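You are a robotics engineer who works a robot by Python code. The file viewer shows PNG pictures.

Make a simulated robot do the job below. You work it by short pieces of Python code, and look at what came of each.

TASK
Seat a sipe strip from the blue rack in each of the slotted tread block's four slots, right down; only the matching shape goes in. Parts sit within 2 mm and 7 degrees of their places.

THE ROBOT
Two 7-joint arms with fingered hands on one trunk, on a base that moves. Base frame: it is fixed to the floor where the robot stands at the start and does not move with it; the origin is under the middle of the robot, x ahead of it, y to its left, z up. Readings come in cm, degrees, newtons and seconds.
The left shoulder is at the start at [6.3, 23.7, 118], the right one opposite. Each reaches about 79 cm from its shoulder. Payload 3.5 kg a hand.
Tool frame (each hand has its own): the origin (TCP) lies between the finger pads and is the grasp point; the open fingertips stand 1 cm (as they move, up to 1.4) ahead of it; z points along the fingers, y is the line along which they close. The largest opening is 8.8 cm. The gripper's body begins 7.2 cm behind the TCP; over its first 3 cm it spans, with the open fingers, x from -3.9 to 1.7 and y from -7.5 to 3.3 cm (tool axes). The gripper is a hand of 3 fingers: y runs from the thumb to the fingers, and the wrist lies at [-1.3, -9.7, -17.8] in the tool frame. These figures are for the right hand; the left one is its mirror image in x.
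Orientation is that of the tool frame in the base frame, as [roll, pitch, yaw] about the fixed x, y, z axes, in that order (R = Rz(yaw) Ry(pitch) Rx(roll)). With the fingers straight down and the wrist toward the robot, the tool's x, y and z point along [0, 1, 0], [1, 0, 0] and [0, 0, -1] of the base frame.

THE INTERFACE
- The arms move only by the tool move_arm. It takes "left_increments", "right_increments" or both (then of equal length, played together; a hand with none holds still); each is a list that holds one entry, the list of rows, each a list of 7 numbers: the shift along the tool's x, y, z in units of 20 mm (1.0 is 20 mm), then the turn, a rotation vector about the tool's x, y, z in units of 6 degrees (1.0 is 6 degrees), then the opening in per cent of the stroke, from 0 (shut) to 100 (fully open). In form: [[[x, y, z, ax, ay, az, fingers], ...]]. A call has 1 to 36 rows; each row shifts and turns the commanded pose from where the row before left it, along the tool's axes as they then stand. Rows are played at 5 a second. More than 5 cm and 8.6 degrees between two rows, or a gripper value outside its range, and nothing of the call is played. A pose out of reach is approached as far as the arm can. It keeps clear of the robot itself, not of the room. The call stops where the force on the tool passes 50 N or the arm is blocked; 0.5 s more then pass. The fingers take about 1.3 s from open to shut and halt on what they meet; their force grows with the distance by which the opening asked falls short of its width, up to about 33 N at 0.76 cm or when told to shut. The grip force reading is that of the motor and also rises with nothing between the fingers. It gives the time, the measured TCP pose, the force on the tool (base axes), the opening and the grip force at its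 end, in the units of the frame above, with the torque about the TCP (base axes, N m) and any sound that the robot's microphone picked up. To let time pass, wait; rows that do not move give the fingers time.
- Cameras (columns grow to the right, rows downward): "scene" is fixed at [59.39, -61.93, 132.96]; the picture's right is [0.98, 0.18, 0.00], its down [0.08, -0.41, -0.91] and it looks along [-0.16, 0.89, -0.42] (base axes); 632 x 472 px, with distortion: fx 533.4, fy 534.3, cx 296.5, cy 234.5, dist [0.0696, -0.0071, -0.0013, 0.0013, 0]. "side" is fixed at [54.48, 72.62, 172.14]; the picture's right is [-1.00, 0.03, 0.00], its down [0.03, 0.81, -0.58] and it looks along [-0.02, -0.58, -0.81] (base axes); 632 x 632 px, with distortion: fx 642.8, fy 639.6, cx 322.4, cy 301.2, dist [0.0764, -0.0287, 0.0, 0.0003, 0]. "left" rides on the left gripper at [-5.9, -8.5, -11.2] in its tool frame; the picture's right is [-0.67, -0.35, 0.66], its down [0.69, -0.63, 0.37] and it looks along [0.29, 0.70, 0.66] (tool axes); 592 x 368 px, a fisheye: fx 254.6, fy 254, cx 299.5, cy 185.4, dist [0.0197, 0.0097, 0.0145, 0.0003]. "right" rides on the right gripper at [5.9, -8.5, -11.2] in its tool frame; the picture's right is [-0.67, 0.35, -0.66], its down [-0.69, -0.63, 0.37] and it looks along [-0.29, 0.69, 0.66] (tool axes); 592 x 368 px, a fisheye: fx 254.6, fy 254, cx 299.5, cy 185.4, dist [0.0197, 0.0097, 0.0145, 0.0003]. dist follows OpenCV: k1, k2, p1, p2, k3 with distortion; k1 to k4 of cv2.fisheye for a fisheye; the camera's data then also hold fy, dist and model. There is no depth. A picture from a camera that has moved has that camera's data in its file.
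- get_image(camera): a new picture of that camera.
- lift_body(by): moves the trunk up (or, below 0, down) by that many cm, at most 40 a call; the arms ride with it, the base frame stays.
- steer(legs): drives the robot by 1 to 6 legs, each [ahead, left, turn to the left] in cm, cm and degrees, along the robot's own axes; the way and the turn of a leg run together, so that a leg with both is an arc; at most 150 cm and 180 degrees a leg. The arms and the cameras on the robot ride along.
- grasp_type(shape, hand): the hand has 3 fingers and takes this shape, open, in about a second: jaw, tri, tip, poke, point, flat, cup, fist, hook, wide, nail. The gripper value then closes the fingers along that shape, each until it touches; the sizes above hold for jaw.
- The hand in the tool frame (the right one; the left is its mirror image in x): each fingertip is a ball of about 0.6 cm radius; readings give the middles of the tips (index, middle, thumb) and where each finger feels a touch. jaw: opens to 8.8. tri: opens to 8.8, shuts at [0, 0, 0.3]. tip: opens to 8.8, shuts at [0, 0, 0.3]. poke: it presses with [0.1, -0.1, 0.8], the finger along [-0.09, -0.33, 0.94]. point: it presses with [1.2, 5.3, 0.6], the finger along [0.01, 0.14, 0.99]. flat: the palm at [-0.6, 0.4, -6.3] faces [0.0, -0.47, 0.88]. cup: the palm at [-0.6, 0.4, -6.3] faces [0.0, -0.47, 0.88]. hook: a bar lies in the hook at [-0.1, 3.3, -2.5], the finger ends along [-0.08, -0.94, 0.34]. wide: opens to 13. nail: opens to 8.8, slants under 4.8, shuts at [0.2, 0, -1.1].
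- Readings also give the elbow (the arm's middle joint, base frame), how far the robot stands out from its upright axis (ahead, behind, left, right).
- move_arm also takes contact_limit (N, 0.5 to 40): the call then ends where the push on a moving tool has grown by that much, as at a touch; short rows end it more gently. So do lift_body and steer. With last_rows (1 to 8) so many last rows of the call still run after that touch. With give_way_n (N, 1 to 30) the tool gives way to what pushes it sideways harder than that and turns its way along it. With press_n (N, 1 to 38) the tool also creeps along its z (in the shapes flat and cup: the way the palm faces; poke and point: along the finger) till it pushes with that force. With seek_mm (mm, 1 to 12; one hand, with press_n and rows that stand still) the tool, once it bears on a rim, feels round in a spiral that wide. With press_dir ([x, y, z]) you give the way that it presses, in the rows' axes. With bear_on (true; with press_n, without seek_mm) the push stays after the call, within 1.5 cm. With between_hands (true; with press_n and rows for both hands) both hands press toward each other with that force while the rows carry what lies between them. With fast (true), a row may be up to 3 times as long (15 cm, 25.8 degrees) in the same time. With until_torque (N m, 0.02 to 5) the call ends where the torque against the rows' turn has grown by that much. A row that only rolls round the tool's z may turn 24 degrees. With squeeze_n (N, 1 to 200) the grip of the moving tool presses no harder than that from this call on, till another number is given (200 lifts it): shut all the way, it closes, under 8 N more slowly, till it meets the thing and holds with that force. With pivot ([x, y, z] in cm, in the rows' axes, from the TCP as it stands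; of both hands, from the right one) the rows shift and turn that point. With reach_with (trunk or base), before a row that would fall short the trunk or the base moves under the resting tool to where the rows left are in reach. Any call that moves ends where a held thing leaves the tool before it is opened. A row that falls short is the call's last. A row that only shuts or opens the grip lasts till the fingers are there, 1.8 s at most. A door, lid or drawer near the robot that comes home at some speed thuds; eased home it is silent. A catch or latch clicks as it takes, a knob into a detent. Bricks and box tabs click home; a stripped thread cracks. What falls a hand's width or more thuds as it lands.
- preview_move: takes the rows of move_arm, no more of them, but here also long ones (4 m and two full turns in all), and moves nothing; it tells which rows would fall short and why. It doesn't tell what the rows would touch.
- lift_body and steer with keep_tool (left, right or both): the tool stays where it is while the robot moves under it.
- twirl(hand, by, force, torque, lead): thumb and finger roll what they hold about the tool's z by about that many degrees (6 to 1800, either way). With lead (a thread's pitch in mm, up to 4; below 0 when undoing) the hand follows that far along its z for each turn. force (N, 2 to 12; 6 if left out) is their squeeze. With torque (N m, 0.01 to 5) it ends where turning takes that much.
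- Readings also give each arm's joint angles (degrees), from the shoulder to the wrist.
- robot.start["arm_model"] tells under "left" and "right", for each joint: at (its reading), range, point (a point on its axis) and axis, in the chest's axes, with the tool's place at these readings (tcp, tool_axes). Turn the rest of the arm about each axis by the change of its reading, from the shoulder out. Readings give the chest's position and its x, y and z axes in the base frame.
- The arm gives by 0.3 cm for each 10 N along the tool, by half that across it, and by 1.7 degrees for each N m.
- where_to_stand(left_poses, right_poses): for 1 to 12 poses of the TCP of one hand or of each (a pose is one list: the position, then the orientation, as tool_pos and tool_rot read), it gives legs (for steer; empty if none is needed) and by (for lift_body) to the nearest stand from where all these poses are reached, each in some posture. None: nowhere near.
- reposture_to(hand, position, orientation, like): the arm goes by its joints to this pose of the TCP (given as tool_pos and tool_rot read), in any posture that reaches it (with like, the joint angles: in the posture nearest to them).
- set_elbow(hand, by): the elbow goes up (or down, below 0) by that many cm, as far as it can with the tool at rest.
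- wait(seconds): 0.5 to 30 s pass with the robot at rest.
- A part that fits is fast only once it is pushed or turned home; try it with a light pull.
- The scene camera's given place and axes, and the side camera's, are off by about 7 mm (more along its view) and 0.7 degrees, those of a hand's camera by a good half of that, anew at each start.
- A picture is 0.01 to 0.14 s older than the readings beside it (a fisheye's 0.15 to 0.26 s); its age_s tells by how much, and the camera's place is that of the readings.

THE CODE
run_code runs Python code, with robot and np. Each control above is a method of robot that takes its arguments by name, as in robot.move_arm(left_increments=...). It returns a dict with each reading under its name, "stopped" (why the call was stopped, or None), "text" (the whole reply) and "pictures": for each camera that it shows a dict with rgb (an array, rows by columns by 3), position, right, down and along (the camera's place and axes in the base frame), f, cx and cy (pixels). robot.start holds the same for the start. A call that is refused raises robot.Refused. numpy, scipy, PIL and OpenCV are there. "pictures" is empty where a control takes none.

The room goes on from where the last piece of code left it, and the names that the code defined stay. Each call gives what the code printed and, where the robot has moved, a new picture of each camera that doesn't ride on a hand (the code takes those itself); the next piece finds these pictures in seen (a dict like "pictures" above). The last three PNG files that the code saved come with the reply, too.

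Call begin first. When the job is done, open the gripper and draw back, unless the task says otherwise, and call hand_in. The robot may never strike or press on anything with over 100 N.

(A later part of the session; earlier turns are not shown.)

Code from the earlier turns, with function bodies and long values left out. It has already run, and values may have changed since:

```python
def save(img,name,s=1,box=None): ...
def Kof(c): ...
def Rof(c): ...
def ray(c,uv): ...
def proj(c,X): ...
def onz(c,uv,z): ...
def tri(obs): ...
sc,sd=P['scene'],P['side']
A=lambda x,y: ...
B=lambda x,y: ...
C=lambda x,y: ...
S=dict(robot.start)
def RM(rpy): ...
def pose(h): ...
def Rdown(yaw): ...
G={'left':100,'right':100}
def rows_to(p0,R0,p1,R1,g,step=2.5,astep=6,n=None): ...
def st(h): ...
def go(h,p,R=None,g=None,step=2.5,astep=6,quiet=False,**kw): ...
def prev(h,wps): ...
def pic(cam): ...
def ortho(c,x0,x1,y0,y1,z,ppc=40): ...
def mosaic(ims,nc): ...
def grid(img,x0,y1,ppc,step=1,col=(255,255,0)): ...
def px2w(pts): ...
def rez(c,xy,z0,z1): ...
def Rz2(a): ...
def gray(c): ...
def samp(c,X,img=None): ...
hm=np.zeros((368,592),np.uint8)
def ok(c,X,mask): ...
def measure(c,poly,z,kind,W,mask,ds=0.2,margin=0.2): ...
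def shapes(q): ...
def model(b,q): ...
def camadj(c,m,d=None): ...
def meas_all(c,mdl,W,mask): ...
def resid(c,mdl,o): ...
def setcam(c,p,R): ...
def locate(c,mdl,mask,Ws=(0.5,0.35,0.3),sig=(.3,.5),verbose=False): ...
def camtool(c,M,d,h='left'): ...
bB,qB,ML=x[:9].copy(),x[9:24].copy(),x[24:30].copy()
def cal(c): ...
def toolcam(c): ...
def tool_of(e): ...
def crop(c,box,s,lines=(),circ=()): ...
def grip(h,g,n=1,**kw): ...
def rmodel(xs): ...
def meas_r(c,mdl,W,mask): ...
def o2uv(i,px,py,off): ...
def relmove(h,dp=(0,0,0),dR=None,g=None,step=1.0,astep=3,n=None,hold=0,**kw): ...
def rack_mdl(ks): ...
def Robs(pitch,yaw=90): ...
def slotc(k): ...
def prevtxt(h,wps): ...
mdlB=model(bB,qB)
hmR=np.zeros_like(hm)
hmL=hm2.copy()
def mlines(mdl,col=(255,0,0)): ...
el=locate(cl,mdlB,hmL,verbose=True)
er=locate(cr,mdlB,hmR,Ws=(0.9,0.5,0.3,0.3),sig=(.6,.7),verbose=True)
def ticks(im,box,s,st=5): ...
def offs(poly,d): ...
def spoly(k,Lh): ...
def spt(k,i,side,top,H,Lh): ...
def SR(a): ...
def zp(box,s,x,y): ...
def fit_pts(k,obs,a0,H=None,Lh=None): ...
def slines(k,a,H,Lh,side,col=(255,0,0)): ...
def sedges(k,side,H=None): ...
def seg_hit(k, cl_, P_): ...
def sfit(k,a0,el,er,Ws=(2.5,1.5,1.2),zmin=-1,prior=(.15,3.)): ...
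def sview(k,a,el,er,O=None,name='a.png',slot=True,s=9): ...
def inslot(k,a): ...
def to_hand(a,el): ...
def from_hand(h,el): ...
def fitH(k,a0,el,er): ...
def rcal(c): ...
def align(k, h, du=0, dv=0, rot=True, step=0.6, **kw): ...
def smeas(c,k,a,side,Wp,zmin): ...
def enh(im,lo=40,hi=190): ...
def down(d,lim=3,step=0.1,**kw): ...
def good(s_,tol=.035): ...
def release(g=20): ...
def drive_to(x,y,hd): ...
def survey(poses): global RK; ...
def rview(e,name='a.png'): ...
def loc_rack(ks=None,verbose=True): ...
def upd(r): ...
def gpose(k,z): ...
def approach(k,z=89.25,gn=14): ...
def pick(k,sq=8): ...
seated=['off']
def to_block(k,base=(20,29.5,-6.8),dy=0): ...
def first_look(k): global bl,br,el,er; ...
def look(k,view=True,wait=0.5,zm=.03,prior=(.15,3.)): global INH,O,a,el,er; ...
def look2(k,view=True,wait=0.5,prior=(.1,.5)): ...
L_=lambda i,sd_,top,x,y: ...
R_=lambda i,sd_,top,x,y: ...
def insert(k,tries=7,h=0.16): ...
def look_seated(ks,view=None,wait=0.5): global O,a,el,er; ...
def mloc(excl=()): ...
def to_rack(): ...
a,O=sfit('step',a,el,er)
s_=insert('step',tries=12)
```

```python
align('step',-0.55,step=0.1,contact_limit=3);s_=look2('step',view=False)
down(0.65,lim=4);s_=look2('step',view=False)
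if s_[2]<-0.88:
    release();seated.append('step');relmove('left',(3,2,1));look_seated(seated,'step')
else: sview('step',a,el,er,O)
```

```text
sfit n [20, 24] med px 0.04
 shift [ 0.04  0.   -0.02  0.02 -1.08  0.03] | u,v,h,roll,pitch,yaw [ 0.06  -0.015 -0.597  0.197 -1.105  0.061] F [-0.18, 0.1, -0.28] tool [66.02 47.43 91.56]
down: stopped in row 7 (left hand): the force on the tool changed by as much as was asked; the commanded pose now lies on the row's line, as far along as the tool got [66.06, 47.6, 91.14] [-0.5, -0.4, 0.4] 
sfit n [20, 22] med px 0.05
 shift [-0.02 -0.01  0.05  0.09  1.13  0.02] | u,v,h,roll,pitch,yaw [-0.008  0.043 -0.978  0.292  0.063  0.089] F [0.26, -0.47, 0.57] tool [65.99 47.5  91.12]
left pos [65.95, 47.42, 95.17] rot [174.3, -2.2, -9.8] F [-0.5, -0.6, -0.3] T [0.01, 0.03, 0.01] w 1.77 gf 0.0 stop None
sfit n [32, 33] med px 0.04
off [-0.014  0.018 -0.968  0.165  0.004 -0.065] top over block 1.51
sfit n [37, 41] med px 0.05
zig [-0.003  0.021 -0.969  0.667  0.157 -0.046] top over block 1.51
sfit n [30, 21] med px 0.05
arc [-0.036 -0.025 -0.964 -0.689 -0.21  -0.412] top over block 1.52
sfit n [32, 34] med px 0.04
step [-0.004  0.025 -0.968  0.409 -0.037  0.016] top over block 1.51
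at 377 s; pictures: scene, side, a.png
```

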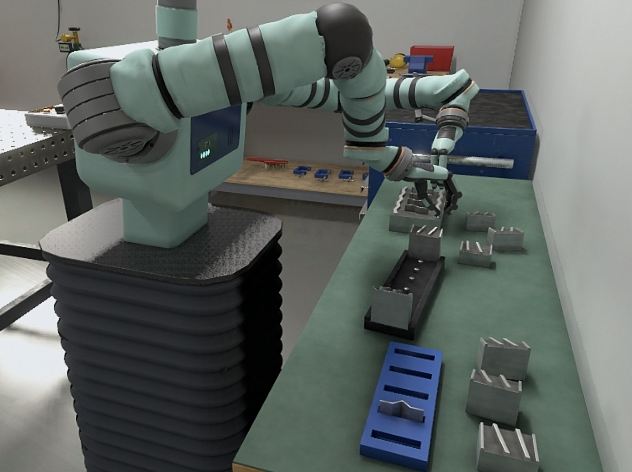

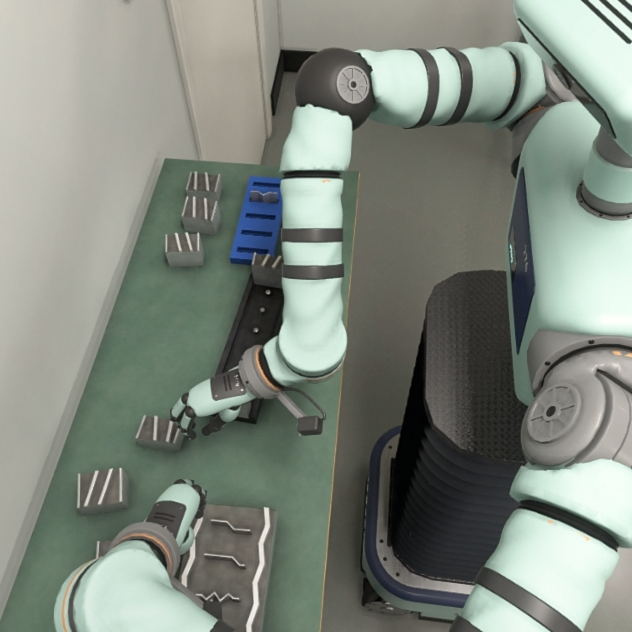

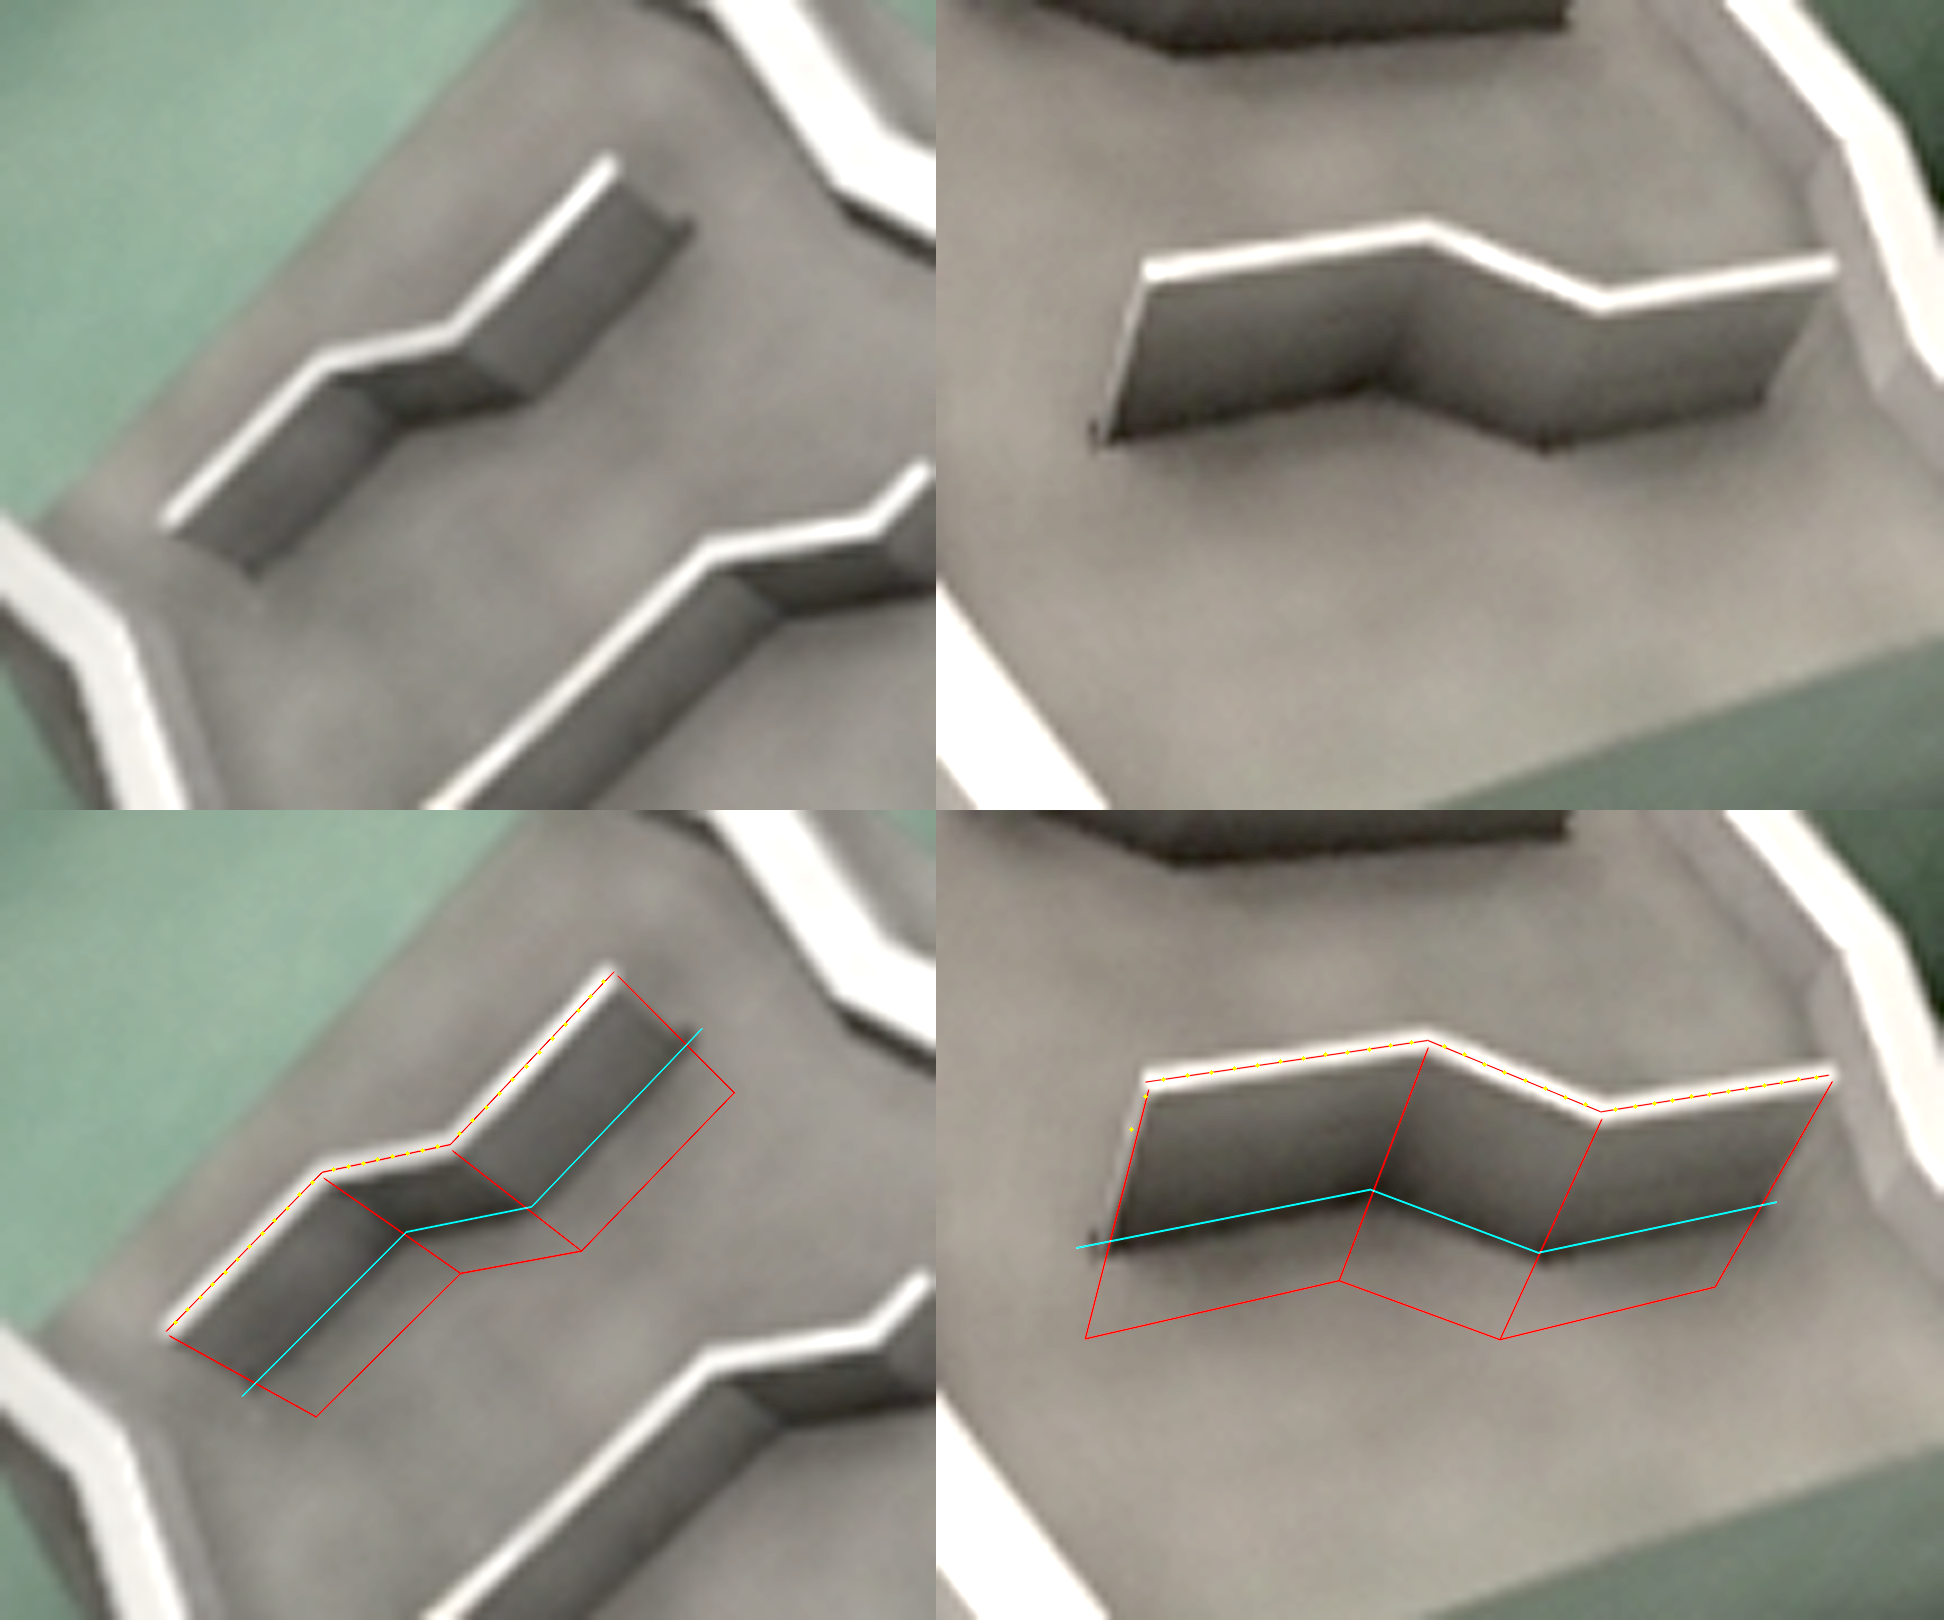

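```python
c_=slotc('step');go('left',[c_[0]+0.1,c_[1]-0.1,97],Rdown(-7.3))
r=upd(robot.grasp_type(shape='poke',hand='left'));G['left']=100;print(r['text'][:600])
upd(robot.wait(seconds=0.5));el=locate(cal(pic('left')),mloc(),hmL,verbose=True);er=locate(rcal(pic('right')),mloc(),hmR)
p,R=tool_of(el);tips=[p+R@np.array(t) for t in S['left_fingertips']];print(tips)
save(crop(el,(200,120,450,330),4,circ=[(t,.6,(255,255,0)) for t in tips]),'a.png');save(crop(er,(0,0,280,240),4,circ=[(t,.6,(255,255,0)) for t in tips]),'b.png')
```

```text
left pos [65.14, 48.06, 96.68] rot [179.9, -0.2, -7.4] F [-0.6, 0.2, -0.3] T [-0.03, 0.0, 0.04] w 1.77 gf 0.1 stop None
clock: 380.0
left_tool_pos: [65.1, 48.06, 96.71]
left_tool_rot: [179.9, -0.2, -7.4]
left_wrist_force: [-0.2, 0.0, 0.2]
left_ft_torque: [0.01, -0.03, -0.01]
left_grip_width: 0.0
left_grasp_force: 0.1
left_shape: poke
left_fingertips: [[-0.08, 0.39, 0.46], [0.81, -0.17, -3.69], [-1.04, 0.09, -3.2]]
left_joint angles: [37.4, 75.7, -25.6, 107.5, 138.1, -89.8, -30.5]
left_elbow: [44.25, 74.27, 112.02]
right_tool_pos: [69.1, 37.23, 95.04]
right_tool_rot: [159.8, -0.3, 100.0]
right_wrist_force: [0.5, 0.8, -0.4]
right_ft_torque: [0.0, 0.0, 0.02]
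right_grip_width: 0.64
right_grasp_force: 0.2
right_shap
loc n 151 med 0.06597495638585331 d [ 0.21  -0.019  0.046 -0.048  0.549 -0.01 ]
[array([64.907, 47.977, 96.362]), array([ 66.035,  48.169, 100.565]), array([ 64.778,  48.371, 100.042])]
at 380 s; pictures: scene, side, a.png, b.png
```

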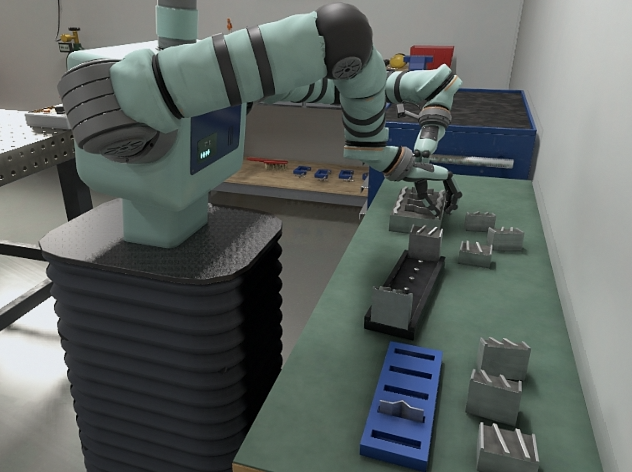

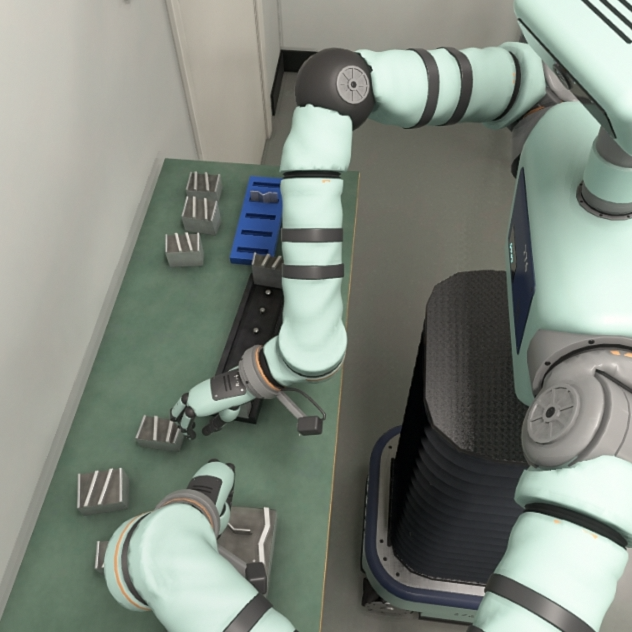

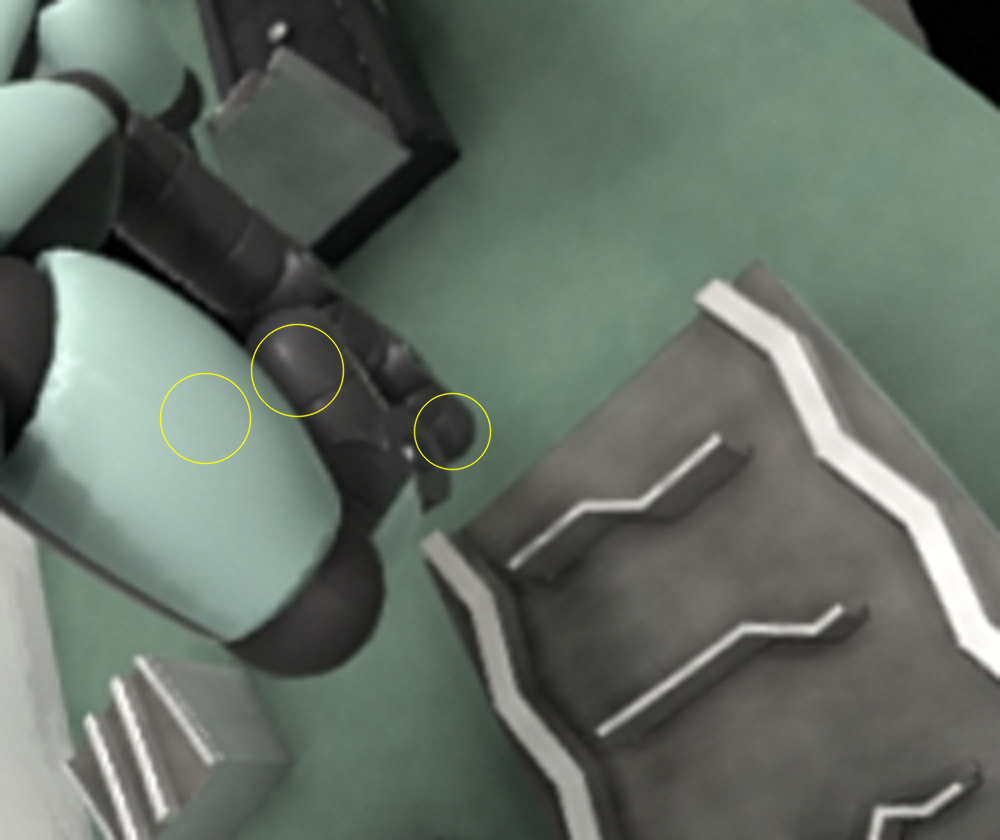

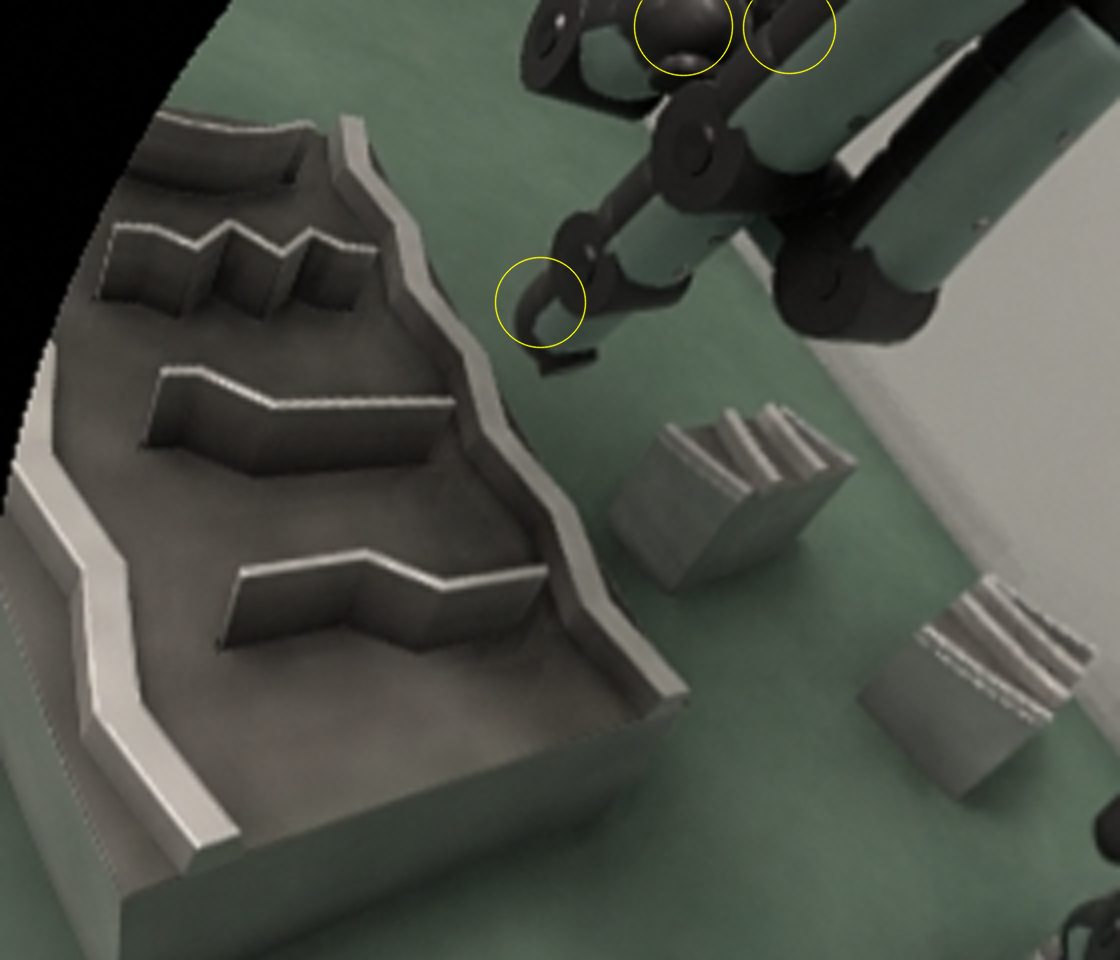

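```python
def mloc(excl=()): return mdlB[4:]
c_=slotc('step');d=np.r_[c_+[0,0.1]-tips[0][:2],-3.4]
relmove('left',d,step=0.8,contact_limit=3);st('left')
upd(robot.wait(seconds=0.5));el=locate(cal(pic('left')),mloc(),hmL);p,R=tool_of(el);t=p+R@np.array(S['left_fingertips'][0]);print(t,c_)
relmove('left',np.r_[c_+[0,0.1]-t[:2],-0.2])
r=down(1.4,lim=2.5,step=0.15);print(S.get('left_touch'),S['left_fingertips'])
er=locate(rcal(pic('right')),mloc(),hmR);im0=crop(er,(30,70,190,200),5)
if r['stopped']:
    r=upd(robot.move_arm(left_increments=[[[0,0,0,0,0,0,G['left']]]*12],press_n=18,press_dir=[0,0,1]));st('left');print(r.get('left_mean force'),S.get('left_touch'),[l for l in r['text'].split('\n') if 'sound' in l or 'press' in l])
er=locate(rcal(pic('right')),mloc(),hmR);im1=crop(er,(30,70,190,200),5)
save(np.hstack([enh(im0,20,160),enh(im1,20,160)]),'b.png')
relmove('left',(0,0,4),step=0.6);relmove('left',(3,2,0.5));look_seated(seated)
```

```text
left pos [65.39, 48.09, 93.5] rot [179.9, -0.2, -7.4] F [0.4, -0.5, -0.4] T [0.0, 0.0, 0.0] w 0.0 gf 0.0 stop None
[65.229 48.191 93.314] [65.034 48.075]
down: stopped in row 10 (left hand): the force on the tool changed by as much as was asked; the commanded pose now lies on the row's line, as far along as the tool got [65.45, 48.09, 92.11] [0.7, 0.0, 0.9] 
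[[-0.27, 0.3, 0.86], None, None] [[-0.19, -0.07, 0.2], [0.79, -0.27, -3.88], [-0.59, -0.29, -3.54]]
left pos [65.33, 47.8, 92.07] rot [179.7, -0.3, -7.4] F [1.3, -5.2, 15.3] T [-0.03, 0.03, 0.04] w 0.0 gf 0.1 stop None
[0.62, -2.68, 16.22] [[-0.33, 0.0, 0.8], None, None] []
sfit n [32, 33] med px 0.04
off [-0.01   0.015 -0.961 -0.01  -0.341 -0.071] top over block 1.52
sfit n [38, 40] med px 0.05
zig [ 0.005 -0.002 -0.981  0.277 -0.106 -0.003] top over block 1.50
sfit n [30, 21] med px 0.04
arc [-0.036 -0.053 -0.994 -1.131 -0.337 -0.35 ] top over block 1.49
sfit n [32, 33] med px 0.05
step [ 0.007 -0.001 -0.946  0.046 -0.27   0.036] top over block 1.53
at 393 s; pictures: scene, side, b.png
```

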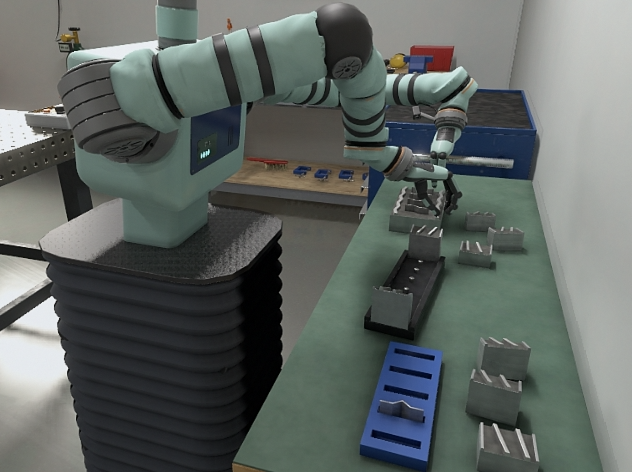

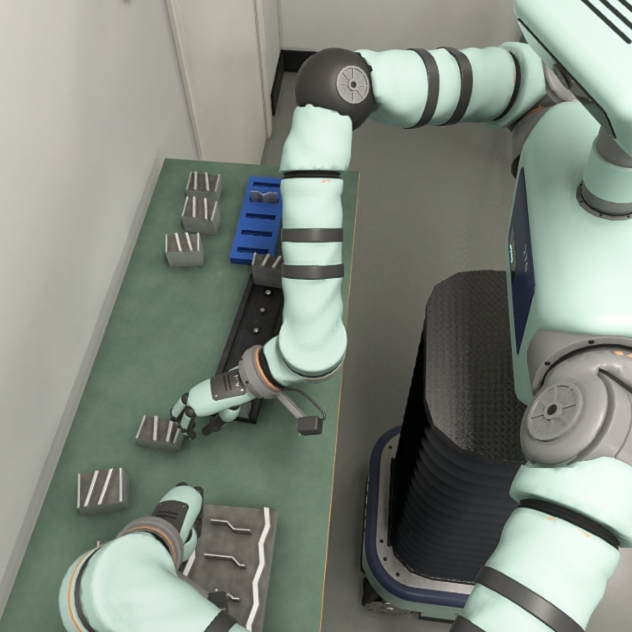

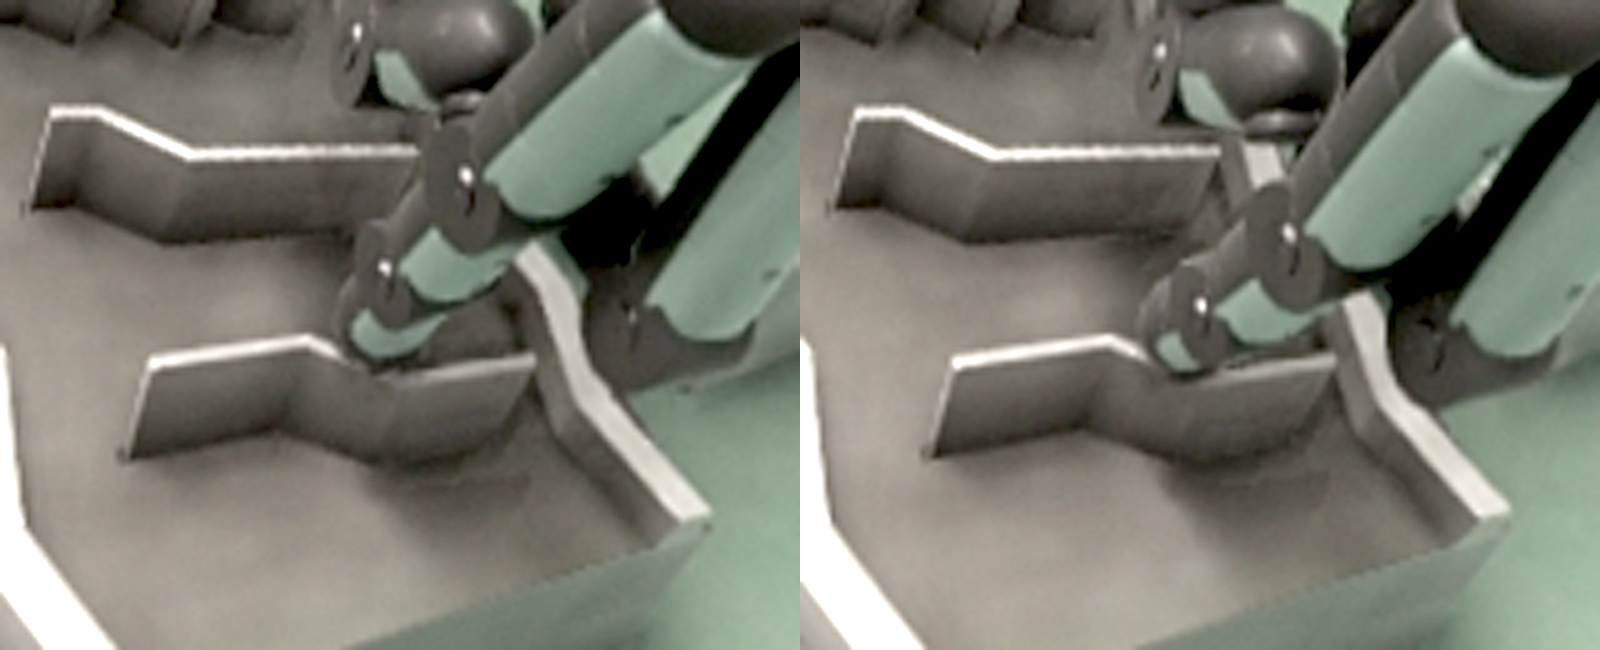

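```python
p,R=pose('right');go('right',[p[0],p[1]-3,101],R,quiet=True)
go('right',[66,28,104],Robs(10,100),quiet=True);go('right',[64,6,112],Rdown(85),g=100)
go('left',[69,53,101],Rdown(-7.3))
upd(robot.grasp_type(shape='jaw',hand='left'));G['left']=100;grip('left',100)
upd(robot.wait(seconds=0.6));e=locate(cal(pic('left')),mloc(),hm,verbose=True)
save(grid(ortho(e,58,74,43,65,bB[3]+1.5,45),58,65,45),'a.png')
go('left',[66,53,112],Rdown(-7.3))
r=upd(robot.steer(legs=[[-20,0,0]]));print(r['robot x, y, heading'],r['stopped']);st('left');st('right')
f1,f2=pic('scene'),pic('side')
save(np.hstack([sc['rgb'][160:,330:600],f1['rgb'][160:,330:600]]),'b.png',3)
save(np.hstack([sd['rgb'][150:,50:350],f2['rgb'][150:,50:350]]),'c.png',2.5)
```

```text
right pos [64.25, 6.12, 112.13] rot [179.8, 0.1, 84.8] F [0.1, 0.2, -0.4] T [-0.04, -0.02, 0.0] w 8.21 gf 0.0 stop None
left pos [68.89, 53.01, 101.12] rot [-179.9, 0.0, -7.4] F [-0.3, 0.4, -0.1] T [-0.01, -0.01, -0.01] w 0.0 gf 0.0 stop None
loc n 160 med 0.020783471778420156 d [-0.049 -0.025  0.015 -0.062 -0.073 -0.009]
left pos [65.73, 52.96, 111.84] rot [179.7, -0.3, -7.4] F [-0.1, -0.5, 0.4] T [-0.03, -0.01, 0.02] w 8.23 gf 0.0 stop None
[-0.2, 28.9, -8.2] None
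left pos [46.08, 55.55, 111.95] rot [179.7, -0.2, -7.6] F [0.7, -0.5, 0.1] T [0.01, 0.0, 0.04] w 8.23 gf 0.1 stop None
right pos [44.28, 8.72, 112.1] rot [179.7, 0.2, 84.7] F [0.1, -0.1, 0.3] T [-0.05, 0.02, -0.04] w 8.21 gf 0.1 stop None
at 404 s; pictures: scene, side, a.png, b.png, c.png
```

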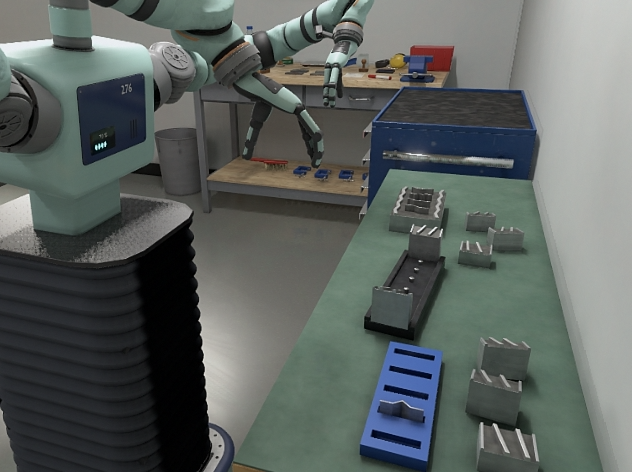

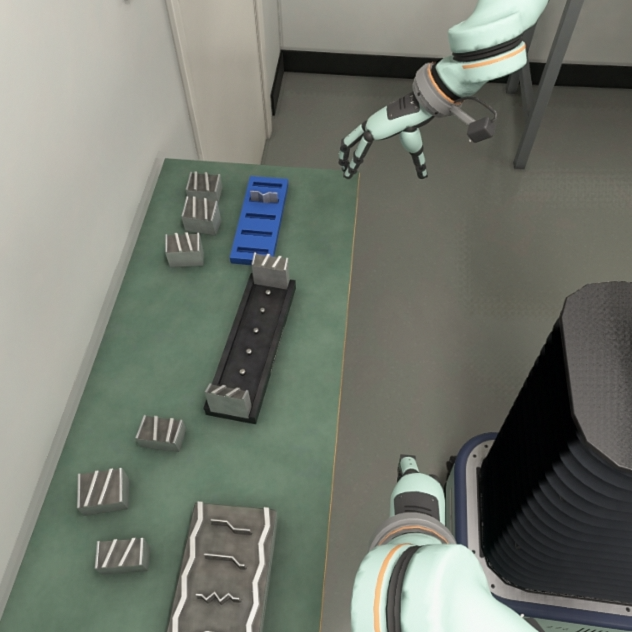

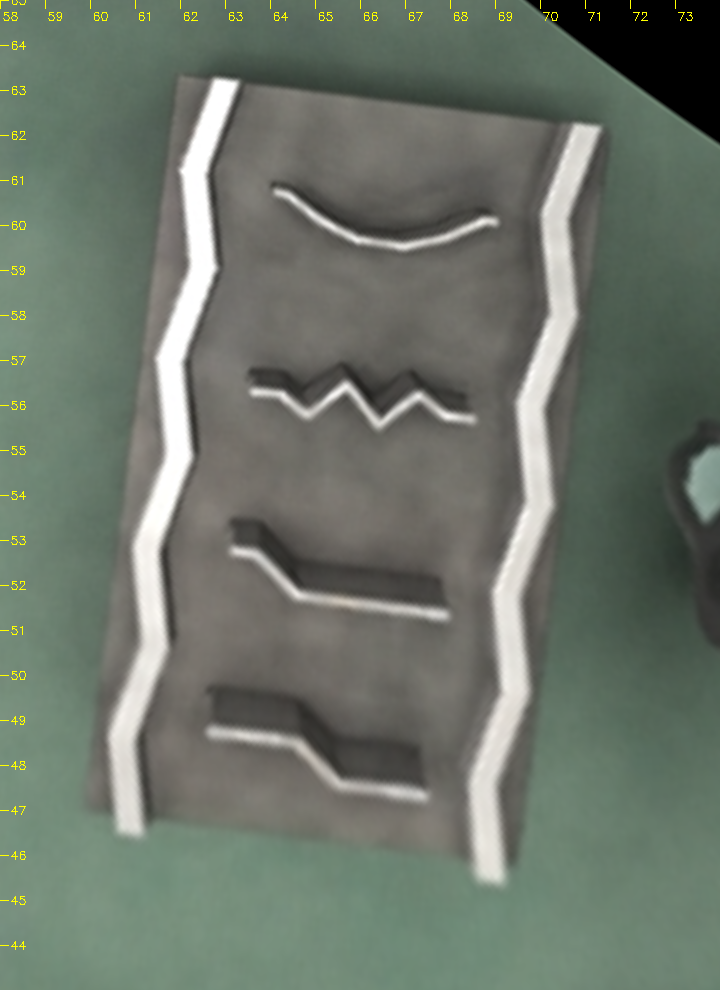

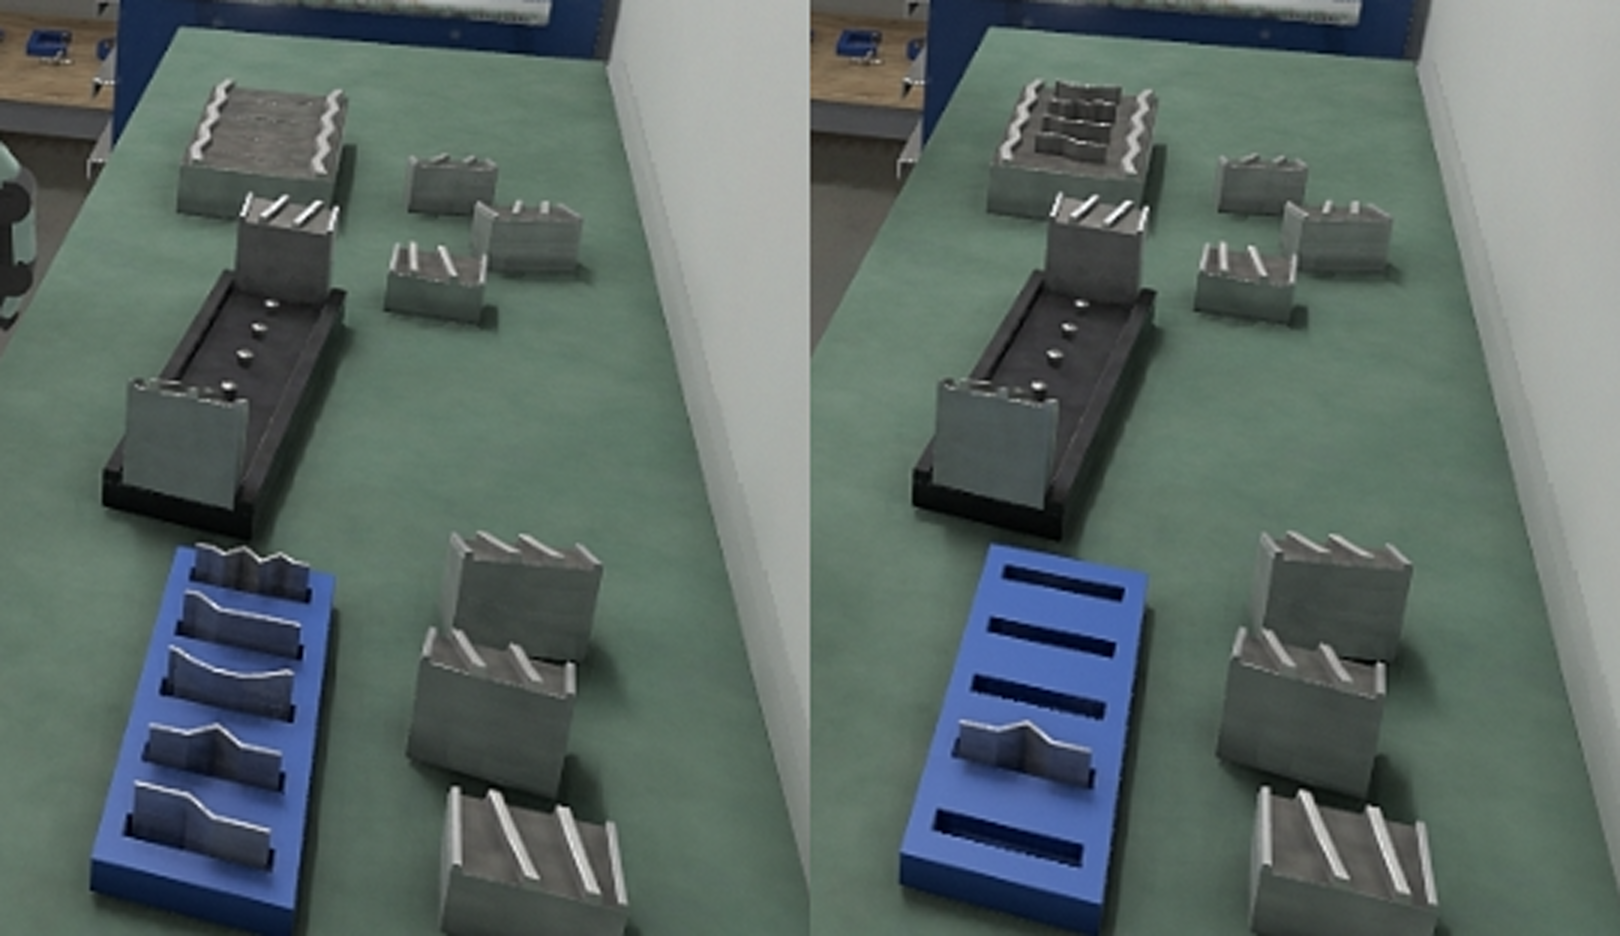

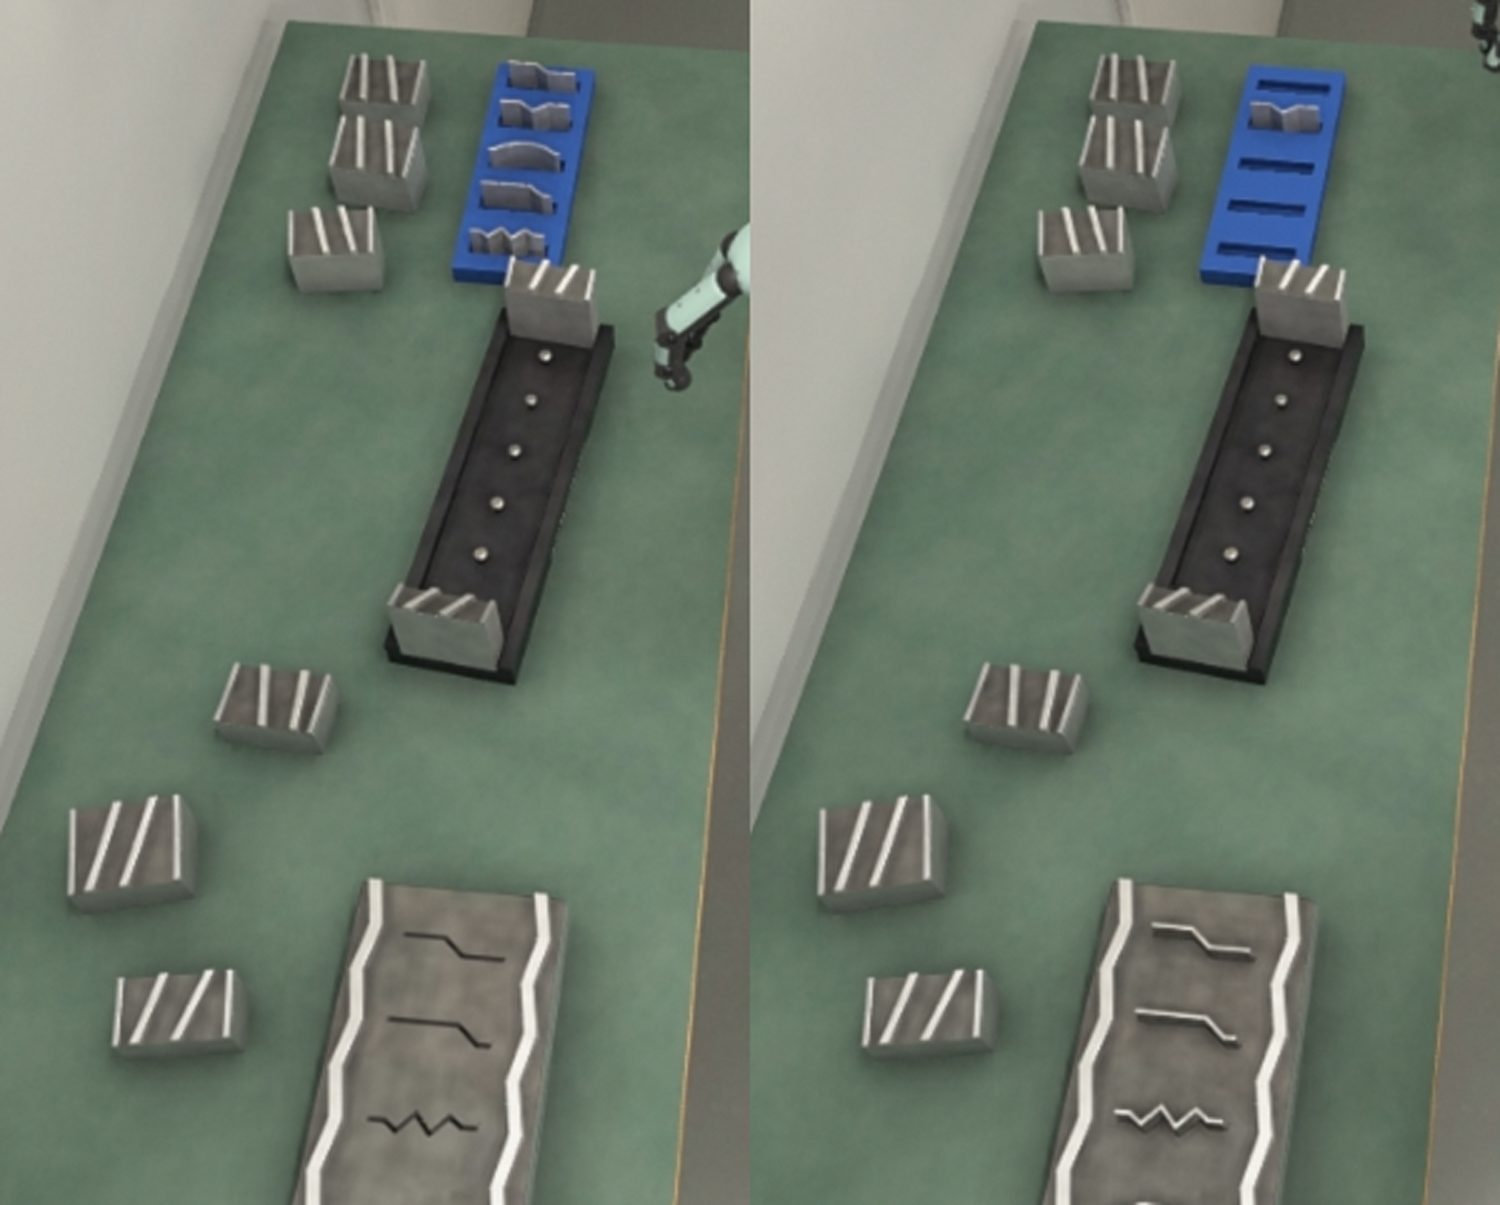

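Request:
hand_in()

```text
Handed in.
```

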